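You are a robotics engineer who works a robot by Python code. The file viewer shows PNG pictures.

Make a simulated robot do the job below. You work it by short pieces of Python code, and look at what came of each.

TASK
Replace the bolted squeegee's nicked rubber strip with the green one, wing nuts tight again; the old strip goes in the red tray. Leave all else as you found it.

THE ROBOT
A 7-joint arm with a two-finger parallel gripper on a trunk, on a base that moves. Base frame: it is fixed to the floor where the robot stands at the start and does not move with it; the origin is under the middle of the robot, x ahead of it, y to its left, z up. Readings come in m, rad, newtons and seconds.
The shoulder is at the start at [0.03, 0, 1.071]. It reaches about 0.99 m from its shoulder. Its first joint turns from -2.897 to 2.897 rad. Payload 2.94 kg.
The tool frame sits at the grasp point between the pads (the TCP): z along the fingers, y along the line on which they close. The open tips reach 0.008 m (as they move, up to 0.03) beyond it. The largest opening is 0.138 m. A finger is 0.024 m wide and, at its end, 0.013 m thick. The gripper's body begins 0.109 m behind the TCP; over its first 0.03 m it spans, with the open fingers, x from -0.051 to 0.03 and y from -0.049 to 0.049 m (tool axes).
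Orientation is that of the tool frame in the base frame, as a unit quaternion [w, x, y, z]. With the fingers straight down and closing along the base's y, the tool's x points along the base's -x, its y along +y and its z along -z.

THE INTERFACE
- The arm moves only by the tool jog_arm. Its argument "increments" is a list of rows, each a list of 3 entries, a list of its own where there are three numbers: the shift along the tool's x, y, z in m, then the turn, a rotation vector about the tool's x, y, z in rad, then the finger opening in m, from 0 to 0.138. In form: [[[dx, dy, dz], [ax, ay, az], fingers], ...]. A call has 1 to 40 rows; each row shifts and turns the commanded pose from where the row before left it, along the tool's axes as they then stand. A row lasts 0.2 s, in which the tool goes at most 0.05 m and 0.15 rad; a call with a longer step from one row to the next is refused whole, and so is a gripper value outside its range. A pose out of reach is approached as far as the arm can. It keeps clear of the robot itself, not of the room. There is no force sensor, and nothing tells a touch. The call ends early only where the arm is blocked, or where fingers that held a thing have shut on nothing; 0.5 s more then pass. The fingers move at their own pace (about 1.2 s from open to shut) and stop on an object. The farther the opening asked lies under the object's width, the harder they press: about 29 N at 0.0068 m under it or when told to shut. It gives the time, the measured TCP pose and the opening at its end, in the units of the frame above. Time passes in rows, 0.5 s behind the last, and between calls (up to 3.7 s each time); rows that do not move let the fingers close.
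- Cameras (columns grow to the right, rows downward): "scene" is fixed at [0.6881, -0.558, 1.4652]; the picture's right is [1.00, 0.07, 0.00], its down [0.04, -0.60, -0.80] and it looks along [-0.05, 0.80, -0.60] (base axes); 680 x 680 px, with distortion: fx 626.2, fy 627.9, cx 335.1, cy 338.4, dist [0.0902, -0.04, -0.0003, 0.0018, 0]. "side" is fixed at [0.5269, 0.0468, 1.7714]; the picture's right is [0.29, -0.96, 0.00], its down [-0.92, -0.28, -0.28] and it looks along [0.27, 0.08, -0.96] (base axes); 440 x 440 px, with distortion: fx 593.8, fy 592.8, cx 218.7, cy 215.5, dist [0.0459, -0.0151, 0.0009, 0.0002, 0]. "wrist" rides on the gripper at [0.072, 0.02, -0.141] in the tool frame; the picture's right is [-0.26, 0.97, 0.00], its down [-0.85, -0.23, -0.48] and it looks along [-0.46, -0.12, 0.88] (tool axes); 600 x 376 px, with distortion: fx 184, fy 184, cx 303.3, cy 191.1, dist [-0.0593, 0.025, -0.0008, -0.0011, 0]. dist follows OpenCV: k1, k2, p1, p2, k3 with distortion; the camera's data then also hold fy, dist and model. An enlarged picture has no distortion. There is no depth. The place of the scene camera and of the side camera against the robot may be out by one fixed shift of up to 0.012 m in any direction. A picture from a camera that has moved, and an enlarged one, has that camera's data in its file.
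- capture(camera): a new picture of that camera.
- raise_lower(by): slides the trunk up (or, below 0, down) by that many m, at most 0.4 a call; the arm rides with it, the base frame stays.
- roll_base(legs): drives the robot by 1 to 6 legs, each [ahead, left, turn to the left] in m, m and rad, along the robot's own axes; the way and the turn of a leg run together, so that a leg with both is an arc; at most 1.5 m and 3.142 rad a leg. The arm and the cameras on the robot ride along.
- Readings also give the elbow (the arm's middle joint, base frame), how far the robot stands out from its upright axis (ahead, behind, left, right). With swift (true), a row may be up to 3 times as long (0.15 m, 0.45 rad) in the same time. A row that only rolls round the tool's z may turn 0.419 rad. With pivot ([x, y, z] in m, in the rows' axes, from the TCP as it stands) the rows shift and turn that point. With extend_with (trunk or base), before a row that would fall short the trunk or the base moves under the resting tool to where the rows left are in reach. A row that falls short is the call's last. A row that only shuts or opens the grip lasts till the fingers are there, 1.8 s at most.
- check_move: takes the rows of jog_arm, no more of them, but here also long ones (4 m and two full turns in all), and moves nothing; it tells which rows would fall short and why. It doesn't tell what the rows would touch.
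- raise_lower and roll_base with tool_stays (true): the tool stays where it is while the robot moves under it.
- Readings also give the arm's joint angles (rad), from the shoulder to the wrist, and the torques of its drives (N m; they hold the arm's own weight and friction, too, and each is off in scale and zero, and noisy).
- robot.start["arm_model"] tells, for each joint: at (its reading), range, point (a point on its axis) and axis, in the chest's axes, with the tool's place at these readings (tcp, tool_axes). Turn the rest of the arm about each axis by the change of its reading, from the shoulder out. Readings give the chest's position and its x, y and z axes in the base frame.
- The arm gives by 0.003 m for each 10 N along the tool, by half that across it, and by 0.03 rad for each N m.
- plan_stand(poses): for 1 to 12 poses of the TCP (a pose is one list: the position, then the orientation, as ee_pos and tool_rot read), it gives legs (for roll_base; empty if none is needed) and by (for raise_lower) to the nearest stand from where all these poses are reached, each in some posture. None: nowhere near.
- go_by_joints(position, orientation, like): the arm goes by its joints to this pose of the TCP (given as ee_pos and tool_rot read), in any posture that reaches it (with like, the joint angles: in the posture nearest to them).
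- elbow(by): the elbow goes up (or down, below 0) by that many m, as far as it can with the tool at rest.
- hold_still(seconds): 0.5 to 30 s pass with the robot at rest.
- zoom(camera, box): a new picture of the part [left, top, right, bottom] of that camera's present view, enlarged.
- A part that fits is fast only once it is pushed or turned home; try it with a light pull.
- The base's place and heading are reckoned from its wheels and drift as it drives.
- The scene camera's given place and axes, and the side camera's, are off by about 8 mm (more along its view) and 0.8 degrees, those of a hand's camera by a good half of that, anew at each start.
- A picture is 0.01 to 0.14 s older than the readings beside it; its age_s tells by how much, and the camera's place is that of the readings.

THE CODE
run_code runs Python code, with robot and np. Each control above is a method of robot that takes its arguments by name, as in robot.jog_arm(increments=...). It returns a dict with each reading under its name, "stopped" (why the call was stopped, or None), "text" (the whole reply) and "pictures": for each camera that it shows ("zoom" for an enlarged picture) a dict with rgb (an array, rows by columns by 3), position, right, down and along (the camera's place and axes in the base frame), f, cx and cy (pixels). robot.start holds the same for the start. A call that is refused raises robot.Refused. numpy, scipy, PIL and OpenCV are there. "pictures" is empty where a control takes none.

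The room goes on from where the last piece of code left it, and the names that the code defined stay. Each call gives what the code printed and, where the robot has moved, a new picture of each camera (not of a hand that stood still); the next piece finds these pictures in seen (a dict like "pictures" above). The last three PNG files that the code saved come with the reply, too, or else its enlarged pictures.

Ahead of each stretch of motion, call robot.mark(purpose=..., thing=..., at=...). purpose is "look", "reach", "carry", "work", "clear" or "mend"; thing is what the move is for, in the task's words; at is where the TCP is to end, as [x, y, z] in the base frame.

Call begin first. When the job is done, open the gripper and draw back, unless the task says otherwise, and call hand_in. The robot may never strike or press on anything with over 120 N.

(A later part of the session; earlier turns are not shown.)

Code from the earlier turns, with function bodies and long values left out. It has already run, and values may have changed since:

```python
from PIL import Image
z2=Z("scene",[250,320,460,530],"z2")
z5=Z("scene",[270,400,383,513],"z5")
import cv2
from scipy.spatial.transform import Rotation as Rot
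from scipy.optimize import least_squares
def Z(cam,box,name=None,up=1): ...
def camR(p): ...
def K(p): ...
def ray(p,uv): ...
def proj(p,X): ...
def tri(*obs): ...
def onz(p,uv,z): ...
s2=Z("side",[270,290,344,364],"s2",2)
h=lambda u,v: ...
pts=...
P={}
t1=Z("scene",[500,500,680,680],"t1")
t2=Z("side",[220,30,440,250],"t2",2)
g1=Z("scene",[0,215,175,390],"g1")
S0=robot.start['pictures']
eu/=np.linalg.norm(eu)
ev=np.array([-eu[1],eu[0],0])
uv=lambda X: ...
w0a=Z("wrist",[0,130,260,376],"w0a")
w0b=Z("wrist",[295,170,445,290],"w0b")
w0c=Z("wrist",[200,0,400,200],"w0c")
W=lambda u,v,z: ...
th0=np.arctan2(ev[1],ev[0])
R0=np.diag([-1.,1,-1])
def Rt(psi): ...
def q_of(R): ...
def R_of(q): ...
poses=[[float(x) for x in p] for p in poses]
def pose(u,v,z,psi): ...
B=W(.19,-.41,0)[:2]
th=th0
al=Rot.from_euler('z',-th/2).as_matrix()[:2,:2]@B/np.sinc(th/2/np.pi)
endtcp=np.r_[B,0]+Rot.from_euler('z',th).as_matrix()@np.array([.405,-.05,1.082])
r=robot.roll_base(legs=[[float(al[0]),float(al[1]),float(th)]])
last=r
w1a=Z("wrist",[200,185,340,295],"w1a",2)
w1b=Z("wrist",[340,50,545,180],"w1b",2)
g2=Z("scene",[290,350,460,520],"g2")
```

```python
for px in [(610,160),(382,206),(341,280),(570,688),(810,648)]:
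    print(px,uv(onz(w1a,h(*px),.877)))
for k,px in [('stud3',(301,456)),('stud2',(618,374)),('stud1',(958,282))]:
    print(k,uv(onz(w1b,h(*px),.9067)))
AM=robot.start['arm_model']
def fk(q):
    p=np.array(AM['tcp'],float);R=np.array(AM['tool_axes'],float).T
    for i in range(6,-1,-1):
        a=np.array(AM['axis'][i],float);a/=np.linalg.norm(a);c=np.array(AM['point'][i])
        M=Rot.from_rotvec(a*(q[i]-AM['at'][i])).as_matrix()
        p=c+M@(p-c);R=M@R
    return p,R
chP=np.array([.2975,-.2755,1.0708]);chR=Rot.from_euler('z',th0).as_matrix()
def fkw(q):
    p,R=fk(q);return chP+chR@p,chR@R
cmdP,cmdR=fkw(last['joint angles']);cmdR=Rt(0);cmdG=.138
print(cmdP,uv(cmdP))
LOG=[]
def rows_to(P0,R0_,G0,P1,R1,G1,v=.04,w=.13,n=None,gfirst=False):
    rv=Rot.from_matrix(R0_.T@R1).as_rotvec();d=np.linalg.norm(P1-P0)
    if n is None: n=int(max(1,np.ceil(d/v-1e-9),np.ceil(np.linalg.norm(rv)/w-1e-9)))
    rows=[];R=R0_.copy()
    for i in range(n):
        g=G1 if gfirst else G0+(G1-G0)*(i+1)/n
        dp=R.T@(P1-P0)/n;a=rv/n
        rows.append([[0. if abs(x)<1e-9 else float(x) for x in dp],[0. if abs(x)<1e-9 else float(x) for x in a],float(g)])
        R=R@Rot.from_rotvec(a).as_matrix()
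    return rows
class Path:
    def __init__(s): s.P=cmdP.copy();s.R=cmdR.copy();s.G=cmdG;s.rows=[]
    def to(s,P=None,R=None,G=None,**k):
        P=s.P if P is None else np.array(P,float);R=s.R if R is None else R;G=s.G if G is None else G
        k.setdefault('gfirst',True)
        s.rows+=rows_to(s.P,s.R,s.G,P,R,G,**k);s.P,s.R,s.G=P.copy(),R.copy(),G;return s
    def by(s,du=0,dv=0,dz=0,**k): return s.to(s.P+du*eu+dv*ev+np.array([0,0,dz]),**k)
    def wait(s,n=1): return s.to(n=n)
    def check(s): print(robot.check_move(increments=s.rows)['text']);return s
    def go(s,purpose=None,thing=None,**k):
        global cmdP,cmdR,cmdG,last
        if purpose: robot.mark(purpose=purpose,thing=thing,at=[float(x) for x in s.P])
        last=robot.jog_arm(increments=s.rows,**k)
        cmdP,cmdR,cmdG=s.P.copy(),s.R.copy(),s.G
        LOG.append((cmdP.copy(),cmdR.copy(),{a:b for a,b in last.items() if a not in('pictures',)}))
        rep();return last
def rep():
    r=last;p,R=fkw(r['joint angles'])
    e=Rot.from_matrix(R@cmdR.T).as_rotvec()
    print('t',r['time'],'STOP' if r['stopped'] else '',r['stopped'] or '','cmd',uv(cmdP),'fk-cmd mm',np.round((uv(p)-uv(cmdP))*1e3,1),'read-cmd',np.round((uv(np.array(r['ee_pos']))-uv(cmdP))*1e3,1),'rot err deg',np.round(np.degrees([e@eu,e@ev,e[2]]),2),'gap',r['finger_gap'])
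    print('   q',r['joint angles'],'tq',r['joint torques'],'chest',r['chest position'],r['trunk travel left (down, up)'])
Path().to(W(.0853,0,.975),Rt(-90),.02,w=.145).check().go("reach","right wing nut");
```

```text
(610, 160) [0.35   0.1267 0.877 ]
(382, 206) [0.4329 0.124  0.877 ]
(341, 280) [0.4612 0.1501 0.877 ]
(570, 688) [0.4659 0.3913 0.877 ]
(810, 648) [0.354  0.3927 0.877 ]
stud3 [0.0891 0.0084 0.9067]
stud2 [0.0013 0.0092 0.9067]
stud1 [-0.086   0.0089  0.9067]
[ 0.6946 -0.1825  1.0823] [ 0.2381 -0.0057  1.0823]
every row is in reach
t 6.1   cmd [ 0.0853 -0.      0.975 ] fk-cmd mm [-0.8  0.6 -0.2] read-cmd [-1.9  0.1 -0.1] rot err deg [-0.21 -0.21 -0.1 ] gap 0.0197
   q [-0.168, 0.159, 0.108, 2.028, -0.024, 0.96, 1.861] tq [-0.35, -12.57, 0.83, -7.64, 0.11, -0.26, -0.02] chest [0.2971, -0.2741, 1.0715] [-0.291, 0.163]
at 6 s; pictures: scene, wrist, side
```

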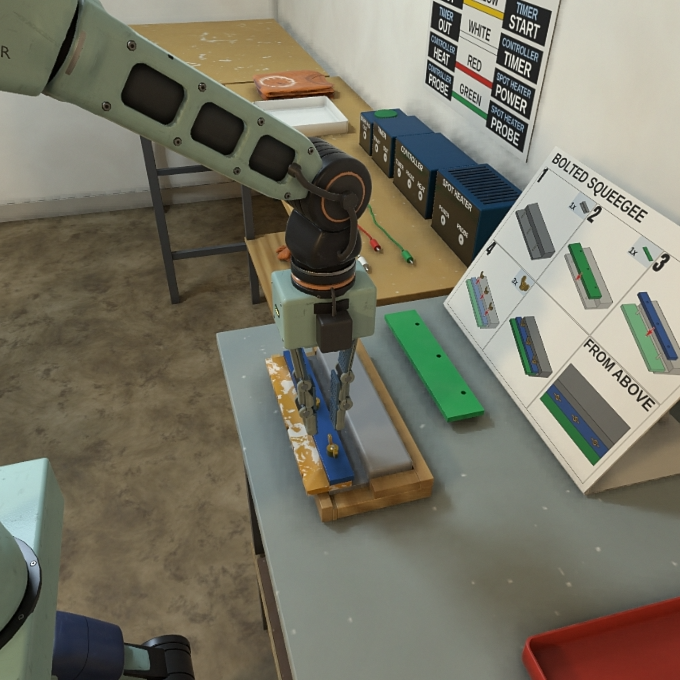

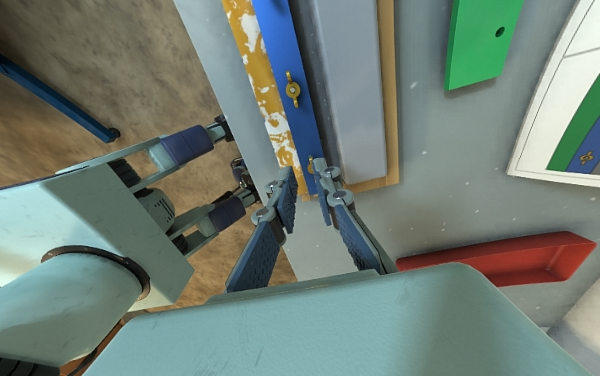

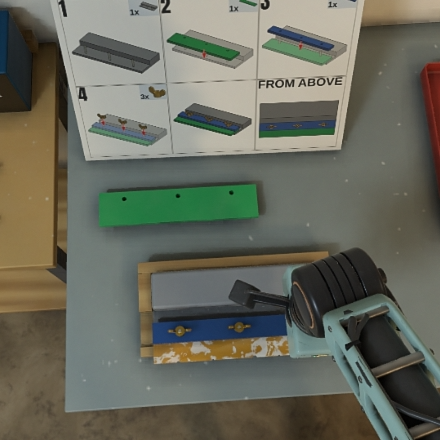

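```python
w2a=Z("wrist",[255,145,355,208],"w2a",2)
w2b=Z("wrist",[220,0,540,200],"w2b",2)
c2=Z("scene",[275,375,388,488],"c2",2)
```

```text
at 6 s; pictures: w2a.png, w2b.png, c2.png
```

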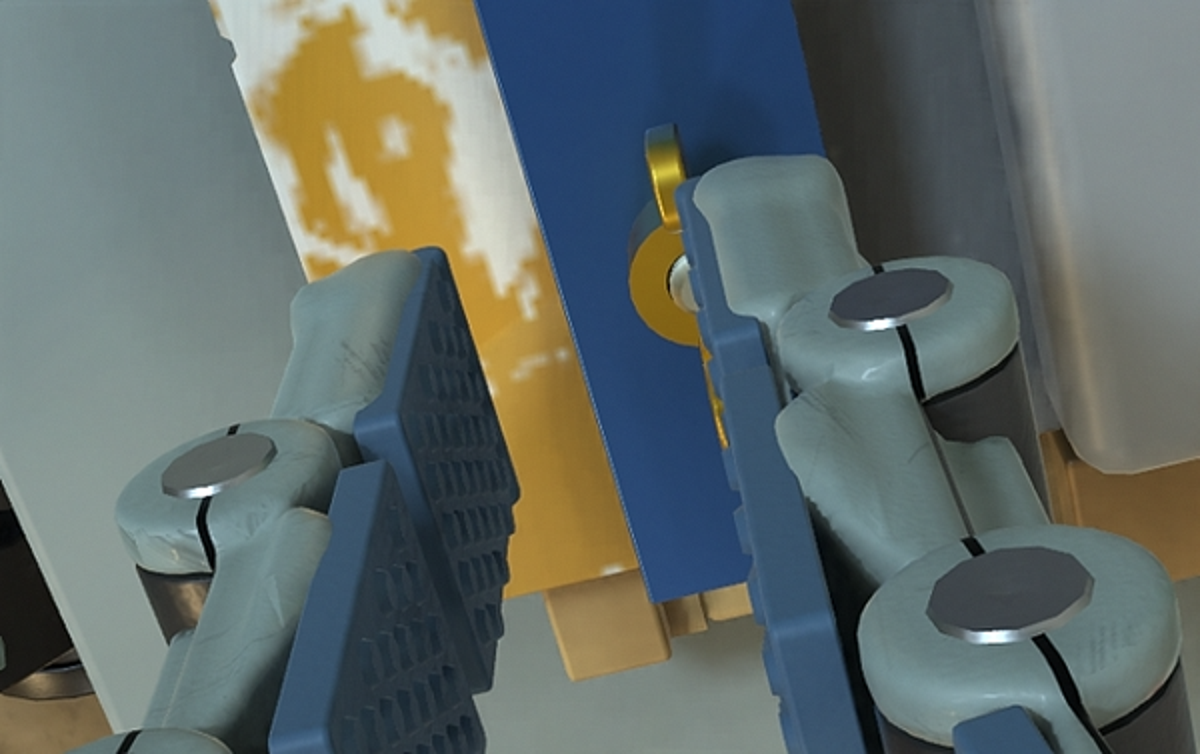

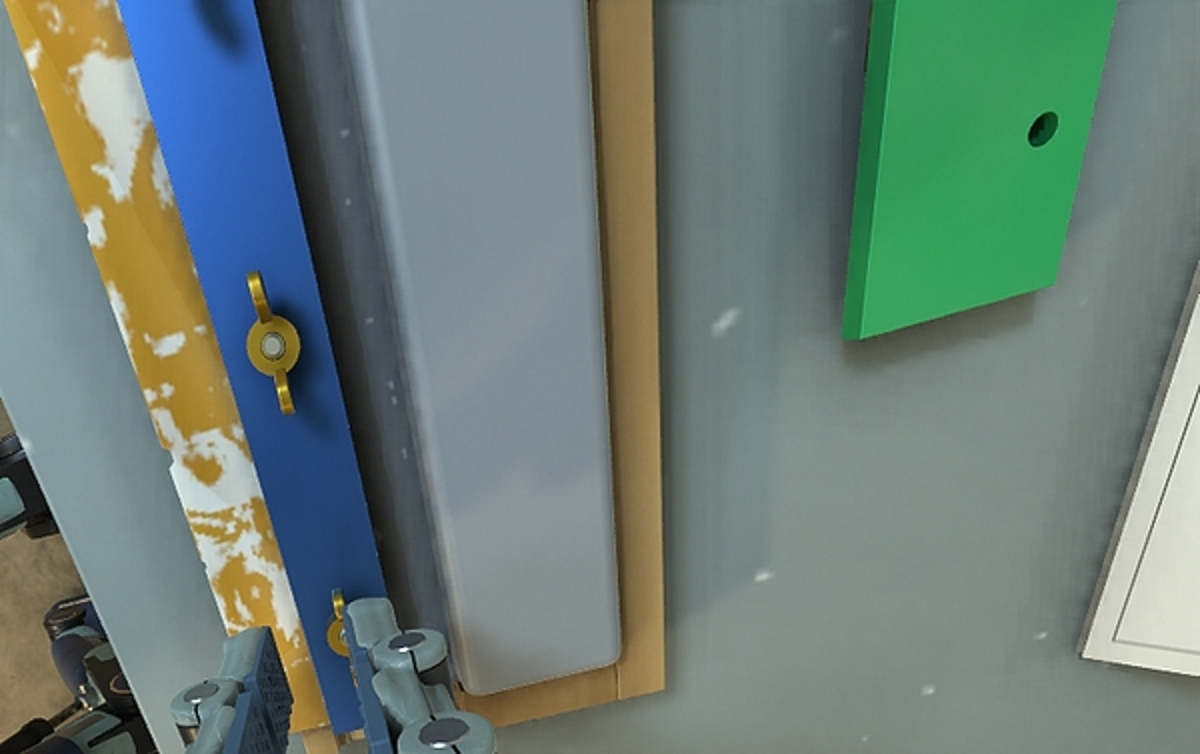

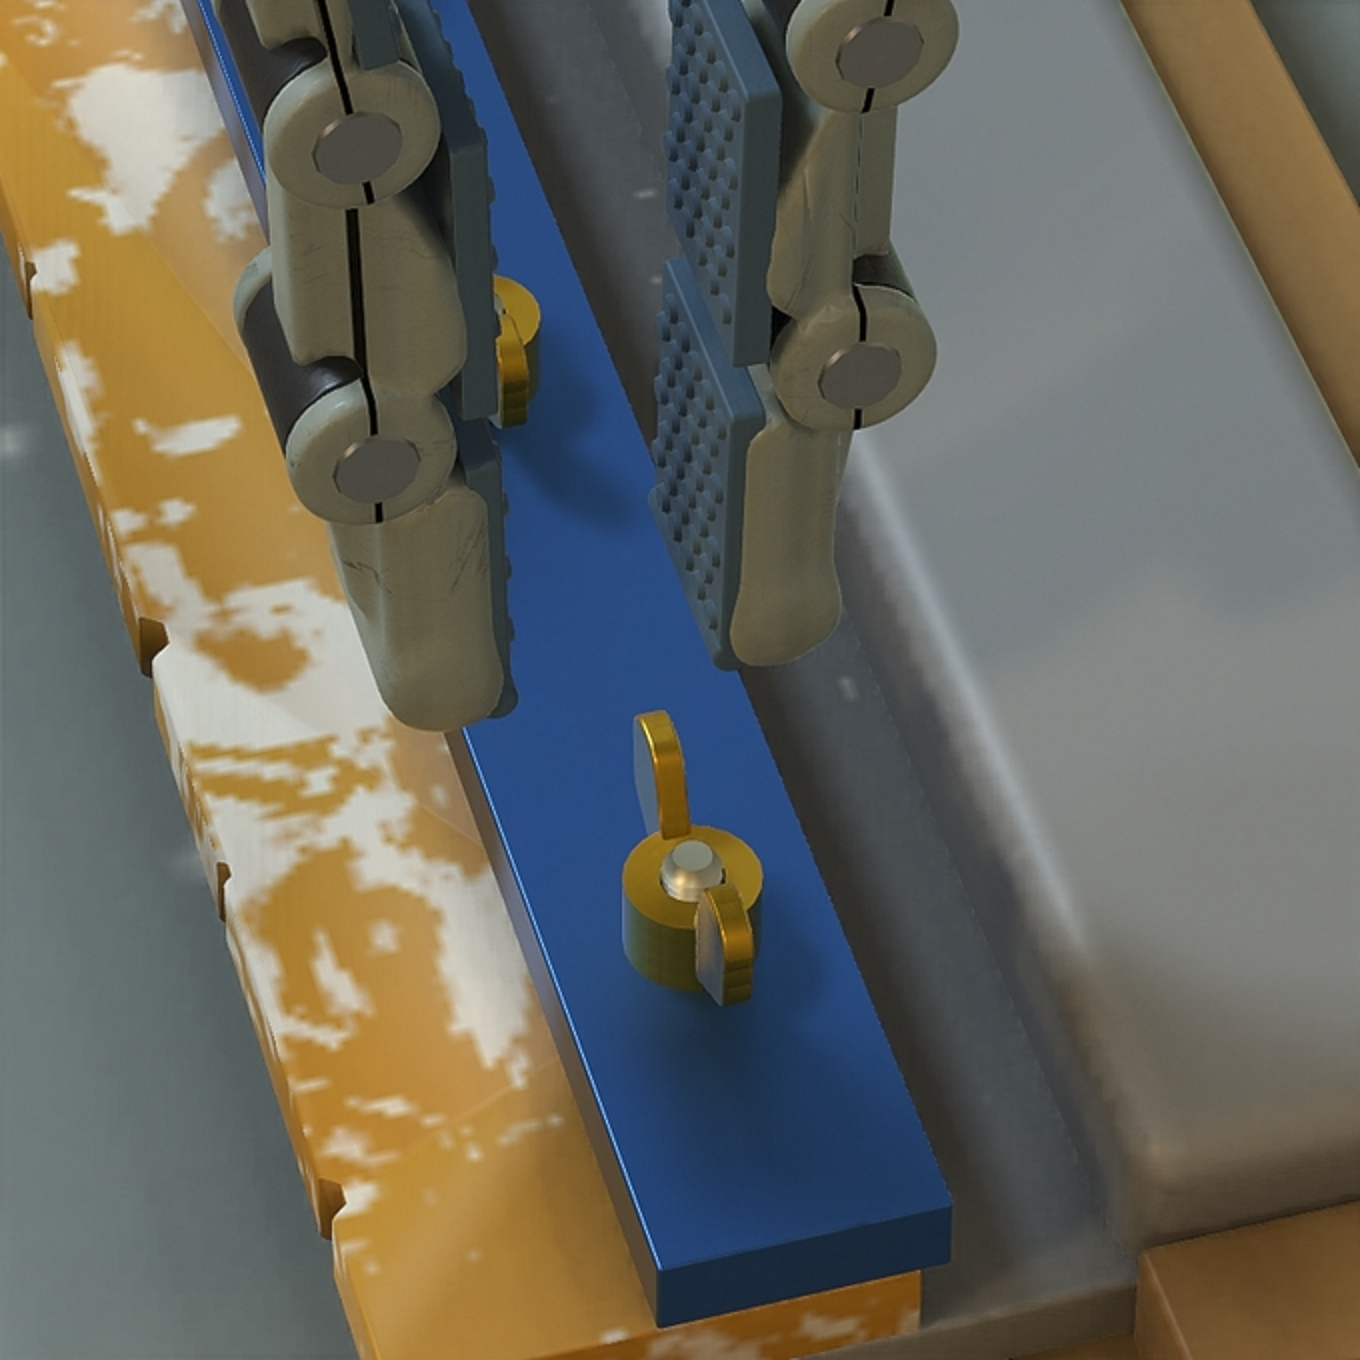

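```python
TW=np.array([eu,ev,[0,0,1.]])  # base->uv rotation
wr=np.array([[-0.2617,0.9652,0.0],[-0.849,-0.2298,-0.4758],[-0.459,-0.1253,0.8796]]).T
U,_,V=np.linalg.svd(wr);wr=U@V;wp=np.array([.072,.02,-.141])
NOM={'scene':(uv(S0['scene']['position']),TW@camR(S0['scene'])),'side':(uv(S0['side']['position']),TW@camR(S0['side'])),'wrist':(wp,wr)}
ST={}
ST[0]=dict(P=uv(np.array([.405,-.0499,1.0822])),R=TW@R0,g=.1382,sp=[.01,.01,.001],sr=[.002,.002,.01])
def station(i,r=None):
    r=r or last;p,R=fkw(r['joint angles']);ST[i]=dict(P=uv(p),R=TW@R,g=r['finger_gap'],sp=[.0005]*3,sr=[.003]*3,cmd=uv(cmdP))
station(1,{'joint angles':[0.112,0.002,-0.021,1.885,0.0,1.255,-0.133],'finger_gap':.1382});station(2)
def nrm(p,px):
    d=np.array(p.get('dist',np.zeros(5)),float)
    return cv2.undistortPoints(np.array([[px]],float),K(p),d)[0,0]
OBS=[]
def camname(p):
    for n in('scene','side'):
        if np.linalg.norm(p['position']-S0[n]['position'])<1e-3: return n
    return 'wrist'
def ob(p,st,name,px,s=.7): OBS.append((camname(p),st,name,nrm(p,px),s/p['f']))
for k,o in pts.items():
    for p,px in o: ob(p,0,k,px,1.5 if k[:2] in('sp','cr','ta') else .7)
spots=[((742,655),(264,322),(828,272)),((654,532),(375,188),(935,364)),((507,602),(178,37),(1085,279)),((716,795),(43,313),(839,136)),((715,376),(655,237),(887,497)),((813,721),(218,430),(744,224))]
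for i,(a,b,c) in enumerate(spots):
    n='spot_%d'%i;P[n]=tri((t2,h(*a)),(t1,b))[0];ob(t2,0,n,h(*a));ob(t1,0,n,b,1.2);ob(w1a,1,n,h(*c))
for k,px in [('stud3',(301,456)),('stud2',(618,374)),('stud1',(958,282)),('bar_FR',(145,434)),('bar_BR',(158,534)),('bar_FL',(1091,176)),('bar_BL',(1060,297)),('old_FR',(125,336)),('old_FL',(1087,60)),('g_FL',(1099,702))]: ob(w1b,1,k,h(*px))
for k,px in [('stud3',(184.5,237.5)),('stud2',(285,185.5)),('stud1',(401,128.5)),('g_h3',(372,310.5))]: ob(w0b,0,k,px,1)
for k,px in [('stud2',(273,345)),('g_h3',(1043,129)),('g_FR',(860,339)),('g_BR',(1056,285)),('spot',(725,321)),('spot2',(0,0))][:5]: ob(w2b,2,k,h(*px))
ob(w2a,2,'bar_FR',h(651,603))
for n,px in [(('A',-1,-1),(377,470)),(('A',-1,1),(860,378)),(('B',-1,-1),(357,148)),(('B',-1,1),(880,53))]: ob(c2,2,n,h(*px))
for n,px in [(('A',1,-1),(219,461)),(('A',1,1),(891,295)),(('B',1,1),(1010,589))]: ob(w2a,2,n,h(*px))
ob(w1a,1,('A',1,-1),h(110,192));ob(w1b,1,('A',1,1),h(474,637));ob(g2,1,('A',1,-1),(372,569),1.5)
ob(g2,1,('T',1,1),(152,170),2);ob(g2,1,('T',-1,1),(247,154),2)
ob(g1,0,('T',1,1),(407,314),2);ob(g1,0,('T',-1,1),(489,318),2)
ob(w1a,1,('T',1,-1),h(333,25),2);ob(w1a,1,('T',-1,-1),h(407,163),2)
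ob(w2a,2,('T',1,-1),h(443,248),2);ob(w2a,2,('T',-1,-1),h(521,497),2);ob(w2a,2,('T',1,1),h(675,185),2)
ob(c2,2,('T',-1,1),h(717,668),3);ob(c2,2,('T',1,1),h(647,497),3);ob(c2,2,('T',-1,-1),h(519,712),3)
TP0=dict(xA=.0135,yA=.0125,zA=.0,xB=.015,yB=.014,zB=-.035,xT=.012,yT=0.,zT=.03,k=.022)
TPs=dict(xA=.005,yA=.005,zA=.02,xB=.005,yB=.005,zB=.02,xT=.0005,yT=.001,zT=.001,k=.002)
def dzg(g,T): return -T['k']*(g/.1382)**2
def toolpt(n,g,T): 
    a,sx,sy=n;return np.array([sx*T['x'+a],sy*(g/2+T['y'+a]),T['z'+a]+dzg(g,T)])
def BA(verbose=True):
    global CAM,LM,TP,SP
    names=sorted({o[2] for o in OBS if isinstance(o[2],str)});sts=sorted(ST);tk=list(TP0)
    def unpack(x):
        i=0;C={}
        for c in('scene','side','wrist'):
            C[c]=(NOM[c][0]+x[i:i+3],Rot.from_rotvec(x[i+3:i+6]).as_matrix()@NOM[c][1]);i+=6
        S={}
        for s in sts: S[s]=(ST[s]['P']+x[i:i+3],Rot.from_rotvec(x[i+3:i+6]).as_matrix()@ST[s]['R']);i+=6
        T={k:TP0[k]+x[i+j] for j,k in enumerate(tk)};i+=len(tk)
        L={n:uv(P[n])+x[i+3*j:i+3*j+3] for j,n in enumerate(names)}
        return C,S,T,L
    sig=np.r_[[.009]*3,[.011]*3,[.009]*3,[.011]*3,[.003]*3,[.005]*3,np.concatenate([np.r_[ST[s]['sp'],ST[s]['sr']] for s in sts]),[TPs[k] for k in tk],[.1]*(3*len(names))]
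    def res(x,det=False):
        C,S,T,L=unpack(x);out=[]
        for c,st,n,xy,s in OBS:
            X=L[n] if isinstance(n,str) else S[st][0]+S[st][1]@toolpt(n,ST[st]['g'],T)
            cp,cR=C[c]
            if c=='wrist': cp,cR=S[st][0]+S[st][1]@cp,S[st][1]@cR
            d=cR.T@(X-cp);out.append((d[:2]/d[2]-xy)/s)
        if det: return out
        ex=[]
        for pre in('stud','bar_','g_','spot'):
            zs=np.array([L[n][2] for n in names if n.startswith(pre)]);ex+=list((zs-zs.mean())/.0002)
        return np.r_[np.concatenate(out),x/sig,ex]
    sol=least_squares(res,np.zeros(len(sig)),x_scale=np.minimum(sig,.005),loss='soft_l1',f_scale=2)
    CAM,SP,TP,LM=unpack(sol.x)
    if verbose:
        print('cost',sol.cost,len(OBS));print('cams',sol.x[:18].reshape(3,6));print({k:round(v,4) for k,v in TP.items()})
        for j,s in enumerate(sts): print('st',s,sol.x[18+6*j:24+6*j])
        for o,r in zip(OBS,res(sol.x,True)):
            if np.abs(r).max()>2: print('out',o[:3],r)
BA()
for n in LM: print(n,LM[n])
print(SP[2])
```

```text
cost 26.154206021690914 102
cams [[ 0.0063  0.0048  0.009   0.0049 -0.0038  0.0029]
 [ 0.0016  0.0108  0.0028  0.0018 -0.0098 -0.0023]
 [-0.0013 -0.0023 -0.0004 -0.0001 -0.0007 -0.0011]]
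{'xA': np.float64(0.0131), 'yA': np.float64(0.0137), 'zA': np.float64(-0.0055), 'xB': np.float64(0.0131), 'yB': np.float64(0.0147), 'zB': np.float64(-0.0457), 'xT': np.float64(0.012), 'yT': np.float64(0.0001), 'zT': np.float64(0.0303), 'k': np.float64(0.0211)}
st 0 [-0.0023  0.0023  0.0005  0.0004  0.0008 -0.0007]
st 1 [-0.0004 -0.     -0.     -0.0001  0.0009  0.0003]
st 2 [ 0.0003 -0.     -0.0002 -0.0012 -0.0008 -0.0003]
bar_BL [-0.1154  0.0236  0.9037]
bar_BR [0.1343 0.0235 0.9036]
bar_FL [-0.1153 -0.0061  0.9037]
bar_FR [ 0.1341 -0.0062  0.9036]
cr_BL [-0.1351  0.1165  0.8911]
cr_BR [0.1543 0.1161 0.8923]
g_BL [-0.195   0.2351  0.8789]
g_BR [0.0542 0.2353 0.879 ]
g_FL [-0.195   0.1813  0.8788]
g_FR [0.0544 0.1817 0.8789]
g_h1 [-0.1555  0.2233  0.8789]
g_h2 [-0.0705  0.2234  0.8789]
g_h3 [0.0145 0.2235 0.8789]
old_FL [-0.1155 -0.0333  0.8947]
old_FR [ 0.1342 -0.0331  0.8949]
spot [0.0408 0.1524 0.8579]
spot2 [0.171  0.1136 0.8579]
spot_0 [0.2974 0.2106 0.858 ]
spot_1 [0.2686 0.266  0.858 ]
spot_2 [0.2044 0.2393 0.858 ]
spot_3 [0.2779 0.1527 0.858 ]
spot_4 [0.3049 0.3341 0.8579]
spot_5 [0.3219 0.181  0.8579]
stud1 [-0.0756  0.0086  0.9155]
stud2 [0.0093 0.0088 0.9155]
stud3 [0.0942 0.0088 0.9155]
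tab_FL [-0.2488 -0.0898  0.8577]
(array([0.0848, 0.0005, 0.9746]), array([[-1.    ,  0.0021,  0.0045],
       [ 0.002 ,  1.    , -0.0049],
       [-0.0045, -0.0049, -1.    ]]))
at 6 s; pictures: none, as the robot has not moved
```

```python
def cpose(p,st=None):
    c=camname(p);cp,cR=CAM[c]
    if c=='wrist':
        S=SP[st] if not isinstance(st,tuple) else st
        cp,cR=S[0]+S[1]@cp,S[1]@cR
    return cp,cR
def cal(p,st=None):
    cp,cR=cpose(p,st);q=dict(p);q['position']=cp;q['right'],q['down'],q['along']=cR.T;return q
def onpl(p,px,ax,val):
    o,v=ray(p,px);return o+v*(val-o[ax])/v[ax]
C2=cal(c2);S2=cal(s2)
def overlay(p,curves,name,up=2,crop=None,col=(255,0,0)):
    im=np.array(Image.fromarray(p['rgb']).resize((p['rgb'].shape[1]*up,p['rgb'].shape[0]*up),Image.BICUBIC))
    for c in curves:
        px=(proj(p,c)+.5)*up-.5
        for x in px: cv2.circle(im,(int(round(x[0]*16)),int(round(x[1]*16))),20,col,-1,cv2.LINE_AA,4)
    if crop: im=im[crop[1]:crop[3],crop[0]:crop[2]]
    Image.fromarray(im).save(name+'.png');return im
def circ(c,r,n=24): a=np.linspace(0,2*np.pi,n,endpoint=False);return np.array(c)+np.c_[r*np.cos(a),r*np.sin(a),0*a]
s3_=LM['stud3']
print('hub top centre',onpl(C2,h(693,877),0,s3_[0]),'r',np.linalg.norm(onz(C2,h(622,880),.913)-onz(C2,h(764,874),.913))/2)
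print('wing tips',onz(S2,h(203,402),.919),onz(S2,h(482,384),.919),'thick',onz(S2,h(440,371),.922)-onz(S2,h(440,399),.922))
print('handle',tri((cal(z2),(390,484)),(S2,h(588,72))),tri((cal(z2),(520,452)),(cal(w2b,2),h(614,660))))
print('plate',onpl(cal(z5),(590,470),1,.0088+.035), onpl(cal(z5),(490,515),0,.1342),onpl(cal(z5),(597,492),0,.1342),onpl(cal(z5),(224,574),0,.1342),onpl(cal(z5),(358,515),0,.1342))
A=cal(w1b,1)
for px in [(1043,258),(1044,268),(1036,276),(1010,280),(985,279),(970,270),(878,300),(895,306),(920,300)]:
    print(px,onpl(A,h(*px),1,.0087)-LM['stud1'])
im=Image.fromarray(w0b['rgb']).crop((150,100,440,265)).resize((1450,825),Image.BICUBIC);im.save('a.png')
```

```text
hub top centre [0.0942 0.0089 0.9126] r 0.007107760139127748
wing tips [0.0775 0.0087 0.919 ] [0.1111 0.0087 0.919 ] thick [0.0004 0.0033 0.    ]
handle (array([0.1306, 0.0461, 0.9034]), [0.0012, 0.0012]) (array([0.1302, 0.0948, 0.9043]), [0.0008, 0.0008])
plate [0.1277 0.0438 0.8847] [0.1342 0.0208 0.8861] [0.1342 0.043  0.8857] [ 0.1342 -0.0332  0.8866] [ 0.1342 -0.0062  0.8951]
(1043, 258) [-0.0214  0.0001 -0.0007]
(1044, 268) [-0.0126  0.0001  0.0087]
(1036, 276) [-0.0059  0.0001  0.0139]
(1010, 280) [-0.0023  0.0001  0.0114]
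(985, 279) [-0.0028  0.0001  0.0045]
(970, 270) [-0.0104  0.0001 -0.0079]
(878, 300) [ 0.017   0.0001 -0.0026]
(895, 306) [0.0212 0.0001 0.0074]
(920, 300) [0.0157 0.0001 0.0079]
at 6 s; pictures: a.png
```

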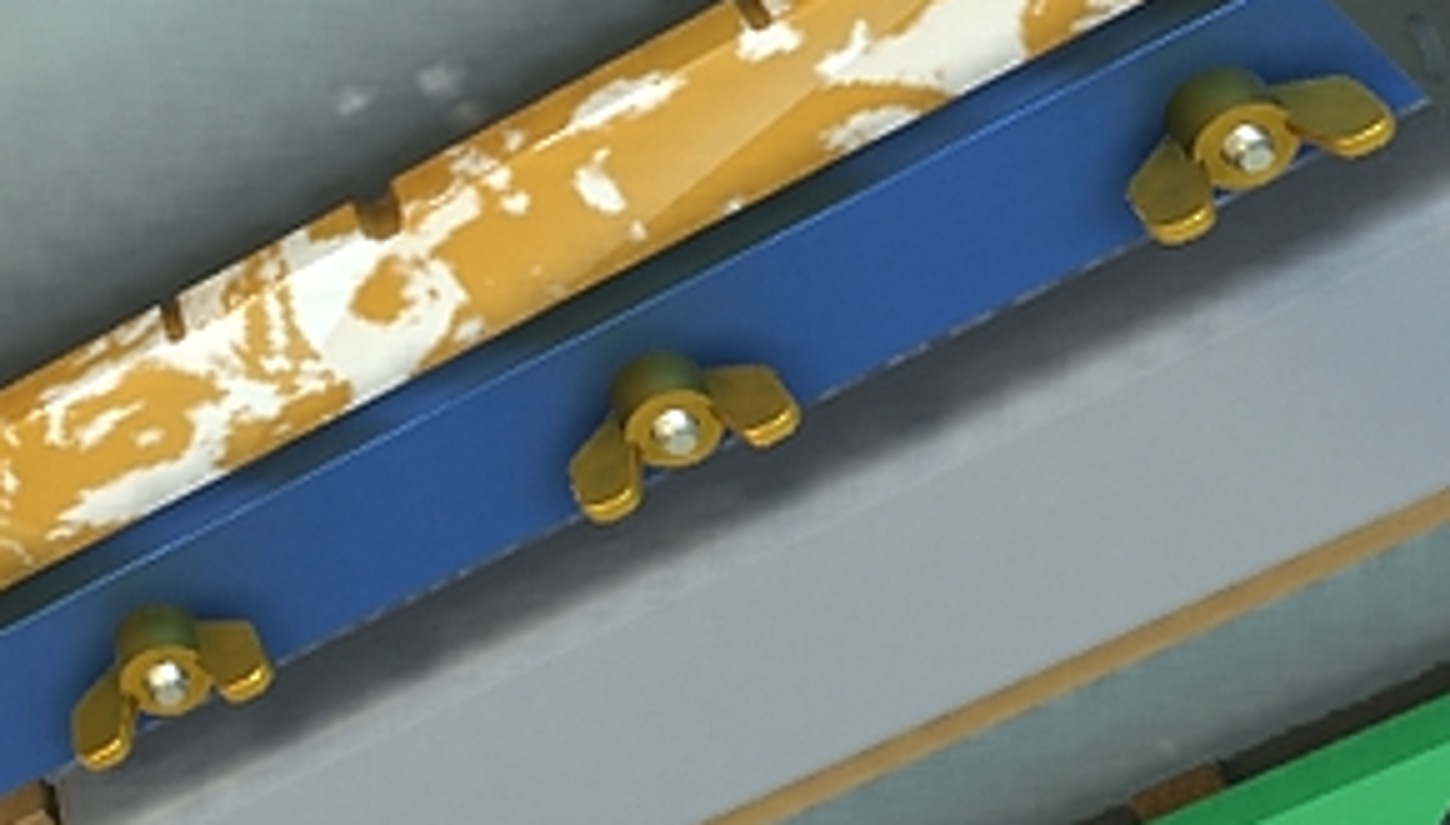

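```python
def rect(p,o,a,b,na,nb,mm=20,grid=5):
    I,J=np.meshgrid(np.arange(-na*mm,na*mm+1)/mm*1e-3,np.arange(nb*mm,-nb*mm-1,-1)/mm*1e-3)
    X=np.array(o)+I.reshape(-1,1)*np.array(a)+J.reshape(-1,1)*np.array(b)
    c=(X-p['position'])@camR(p);px=c[:,:2]/c[:,2:]*p['f']+[p['cx'],p['cy']]
    im=cv2.remap(p['rgb'],px[:,0].reshape(I.shape).astype('f4'),px[:,1].reshape(I.shape).astype('f4'),cv2.INTER_CUBIC)
    if grid:
        g=im.copy()
        for k in range(-(na//grid)*grid,na+1,grid): cv2.line(g,((k+na)*mm,0),((k+na)*mm,im.shape[0]),(255,0,0) if k==0 else (255,255,255),1)
        for k in range(-(nb//grid)*grid,nb+1,grid): cv2.line(g,(0,(nb-k)*mm),(im.shape[1],(nb-k)*mm),(255,0,0) if k==0 else (255,255,255),1)
        im=cv2.addWeighted(im,.5,g,.5,0)
    return im
a=rect(cal(w0b,0),LM['stud2']-[0,.0016,0],[1,0,0],[0,0,1],22,15,15)
b=rect(C2,LM['stud3']-[0,.0016,0],[1,0,0],[0,0,1],22,15,15)
Image.fromarray(np.hstack([a,b])).save('a.png')
```

```text
at 6 s; pictures: a.png
```

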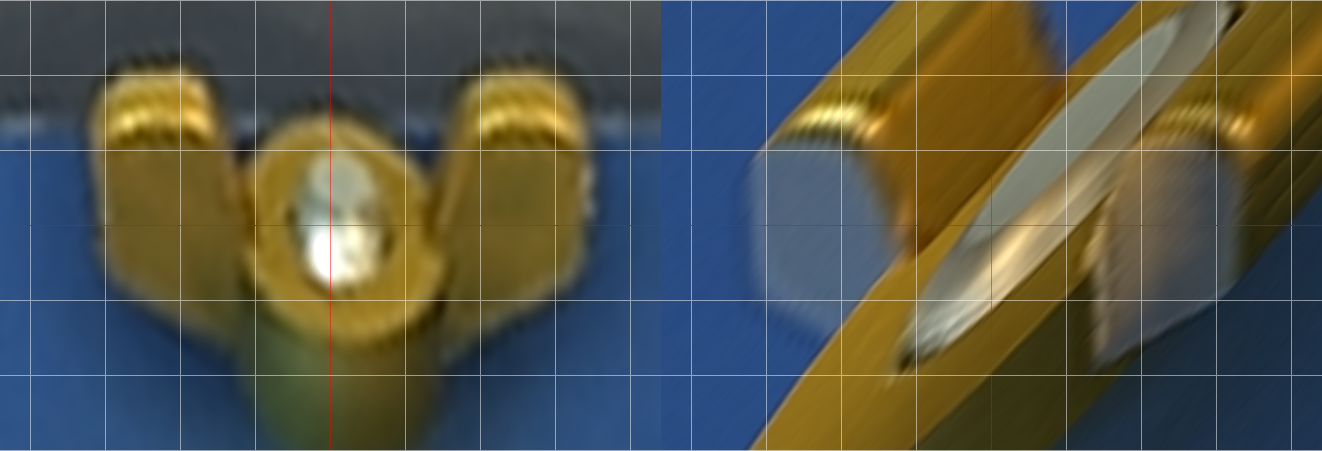

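```python
OFF=np.array([.0004,-.0004,.0004]);TIP=.0303
def Wt(u,v,ztip): return W(u+OFF[0],v+OFF[1],ztip+TIP+OFF[2])
ZS=.9155;ZTAB=.858
SX={1:(-.0757,.0086),2:(.0093,.0087),3:(.0943,.0088)}
Path().to(Wt(*SX[3],.928),n=2).to(Wt(*SX[3],.9160),n=2).go("reach","right wing nut")
def box_at(cam,X,w,st=None):
    p=cal(S0[cam],st) if cam!='wrist' else cal(dict(S0['wrist']),st)
    c=proj(p,X)[0];H,Wd=S0[cam]['rgb'].shape[:2];hh=w*H/Wd
    l=int(round(min(max(c[0]-w/2,0),Wd-w)));t=int(round(min(max(c[1]-hh/2,0),H-hh)))
    return [l,t,l+int(w),t+int(round(hh))]
WB=[255,145,355,208]
def look(tag,sbox=[275,375,388,488]):
    station(tag)
    w=Z("wrist",WB,"w",2);c=Z("scene",sbox,"c",2);PIC[tag]=(w,c);return w,c
PIC={}
w3,c3=look(3)
```

```text
t 7.3   cmd [0.0947 0.0084 0.9467] fk-cmd mm [ 0.  -0.  -1.1] read-cmd [-2.2 -2.1 -1.5] rot err deg [-0.17 -0.13  0.08] gap 0.0197
   q [-0.152, 0.215, 0.094, 2.051, -0.028, 0.88, 1.831] tq [-0.66, -13.18, 0.85, -7.38, -0.01, -0.28, 0.01] chest [0.2969, -0.2743, 1.0715] [-0.291, 0.163]
at 7 s; pictures: scene, wrist, side, w.png, c.png
```

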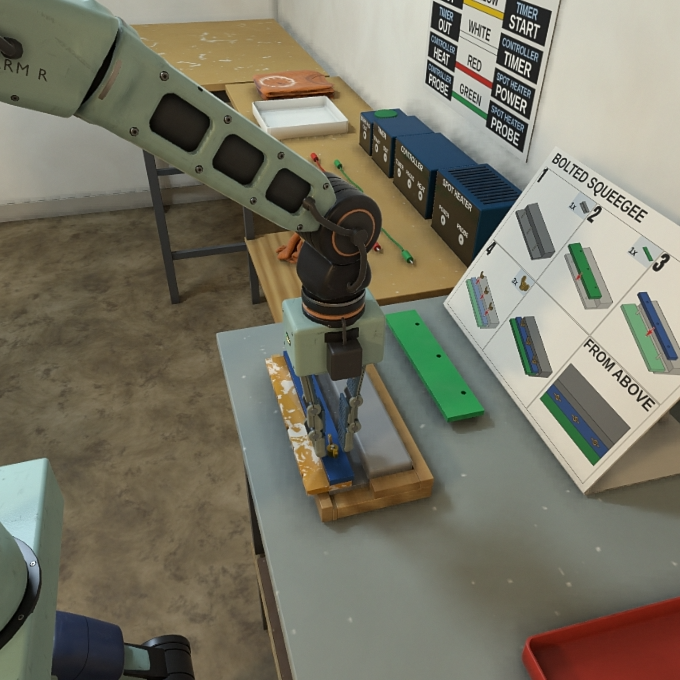

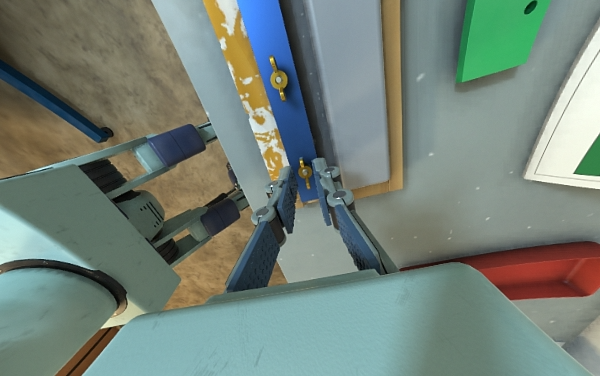

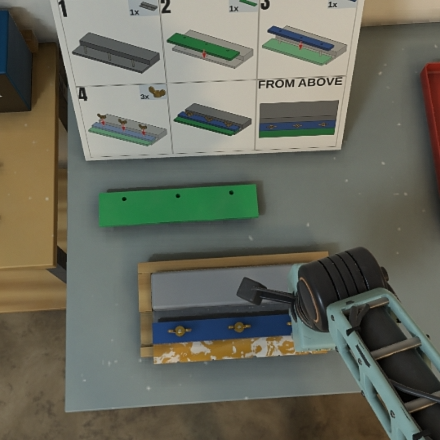

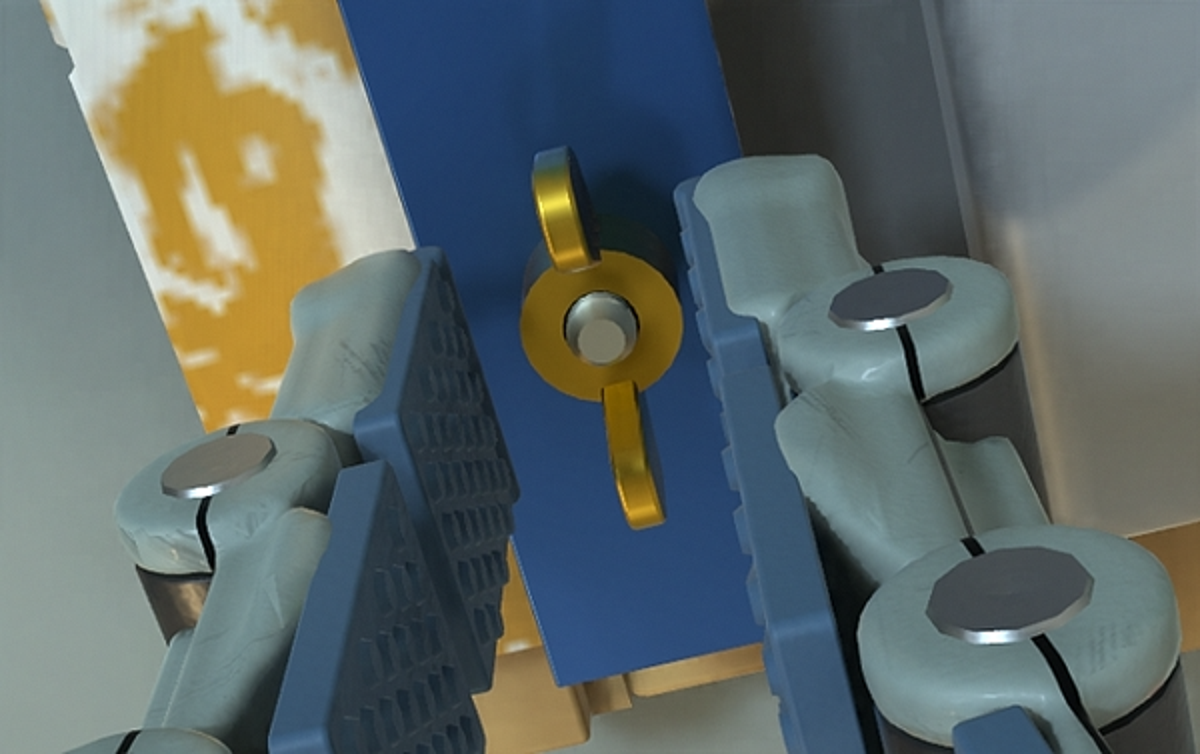

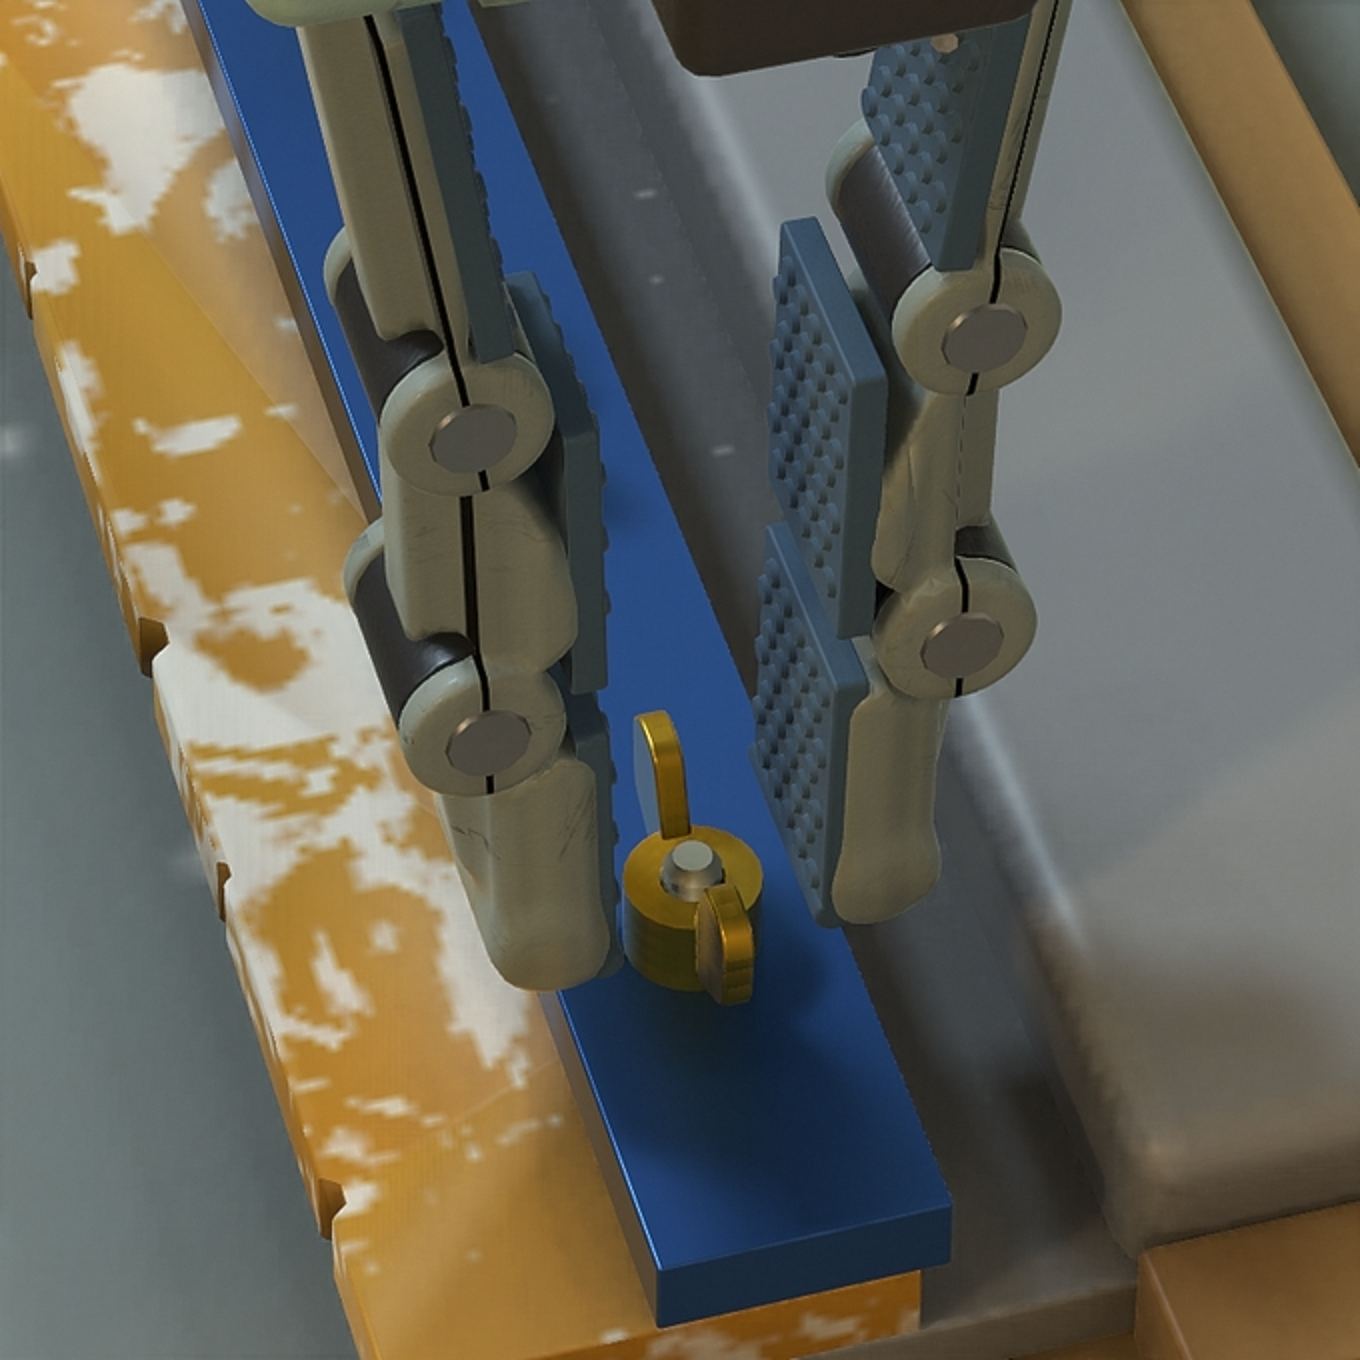

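```python
for n,px in [(('A',-1,-1),(488,743)),(('A',-1,1),(962,647)),(('B',-1,-1),(473,439)),(('B',-1,1),(985,339))]: ob(c3,3,n,h(*px))
ob(w3,3,'stud3',h(600.5,341));ob(w3,3,'bar_FR',h(558,687))
BA()
def tipof(s): return SP[s][0]+SP[s][1]@np.array([0,0,TIP])
print((tipof(3)-LM['stud3'])*1e3,LM['stud3'],SP[3][1])
```

```text
cost 27.320758472997394 108
cams [[ 0.0063  0.0049  0.009   0.0052 -0.0041  0.0033]
 [ 0.002   0.0099  0.0023  0.0028 -0.0097 -0.0018]
 [-0.0013 -0.0022 -0.0003  0.     -0.0012 -0.0011]]
{'xA': np.float64(0.0132), 'yA': np.float64(0.0137), 'zA': np.float64(-0.0056), 'xB': np.float64(0.0131), 'yB': np.float64(0.0147), 'zB': np.float64(-0.0456), 'xT': np.float64(0.012), 'yT': np.float64(0.0001), 'zT': np.float64(0.0302), 'k': np.float64(0.0211)}
st 0 [-0.002   0.0023  0.0004  0.0003  0.0008 -0.0003]
st 1 [-0.0003  0.     -0.     -0.0003  0.0007  0.0007]
st 2 [ 0.0004 -0.     -0.0002 -0.0007 -0.0012 -0.    ]
st 3 [-0.0002 -0.0001  0.0001 -0.0006  0.0006 -0.001 ]
out ('wrist', 1, 'bar_BR') [-2.0577 -0.8029]
[ 0.1482 -0.5628 -0.196 ] [0.0945 0.0088 0.9156] [[-1.     -0.0005  0.0017]
 [-0.0005  1.     -0.0036]
 [-0.0017 -0.0036 -1.    ]]
at 7 s; pictures: none, as the robot has not moved
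```

```python
Path().by(0,.0004,.0005,G=.012).to(G=0).go("reach","right wing nut")
if .0005<last['finger_gap']<.006:
    p=Path().by(dz=.0001,R=Rt(-75),n=3).by(dz=.0004,R=Rt(0),w=.148).by(dz=.0005,R=Rt(90),w=.148).go("work","right wing nut")
w4,c4=look(4)
```

```text
t 8.3   cmd [0.0947 0.0088 0.9472] fk-cmd mm [-0.2  0.6 -0.5] read-cmd [-1.8 -0.7 -0.8] rot err deg [-0.12 -0.12  0.19] gap 0.0031
   q [-0.152, 0.215, 0.094, 2.047, -0.028, 0.883, 1.829] tq [-0.1, -12.33, 0.92, -7.91, 0.03, -0.13, -0.05] chest [0.2969, -0.2743, 1.0715] [-0.291, 0.163]
t 13.3   cmd [0.0947 0.0088 0.9482] fk-cmd mm [ 0.   0.  -1.1] read-cmd [-3.8 -0.7 -1. ] rot err deg [-0.04  0.24  0.12] gap 0.0031
   q [0.215, 0.236, 0.501, 2.051, -0.14, 0.887, -1.21] tq [0.93, -11.69, 1.1, -6.59, -0.55, 0.27, -0.04] chest [0.2969, -0.274, 1.0715] [-0.291, 0.163]
at 13 s; pictures: scene, wrist, side, w.png, c.png
```

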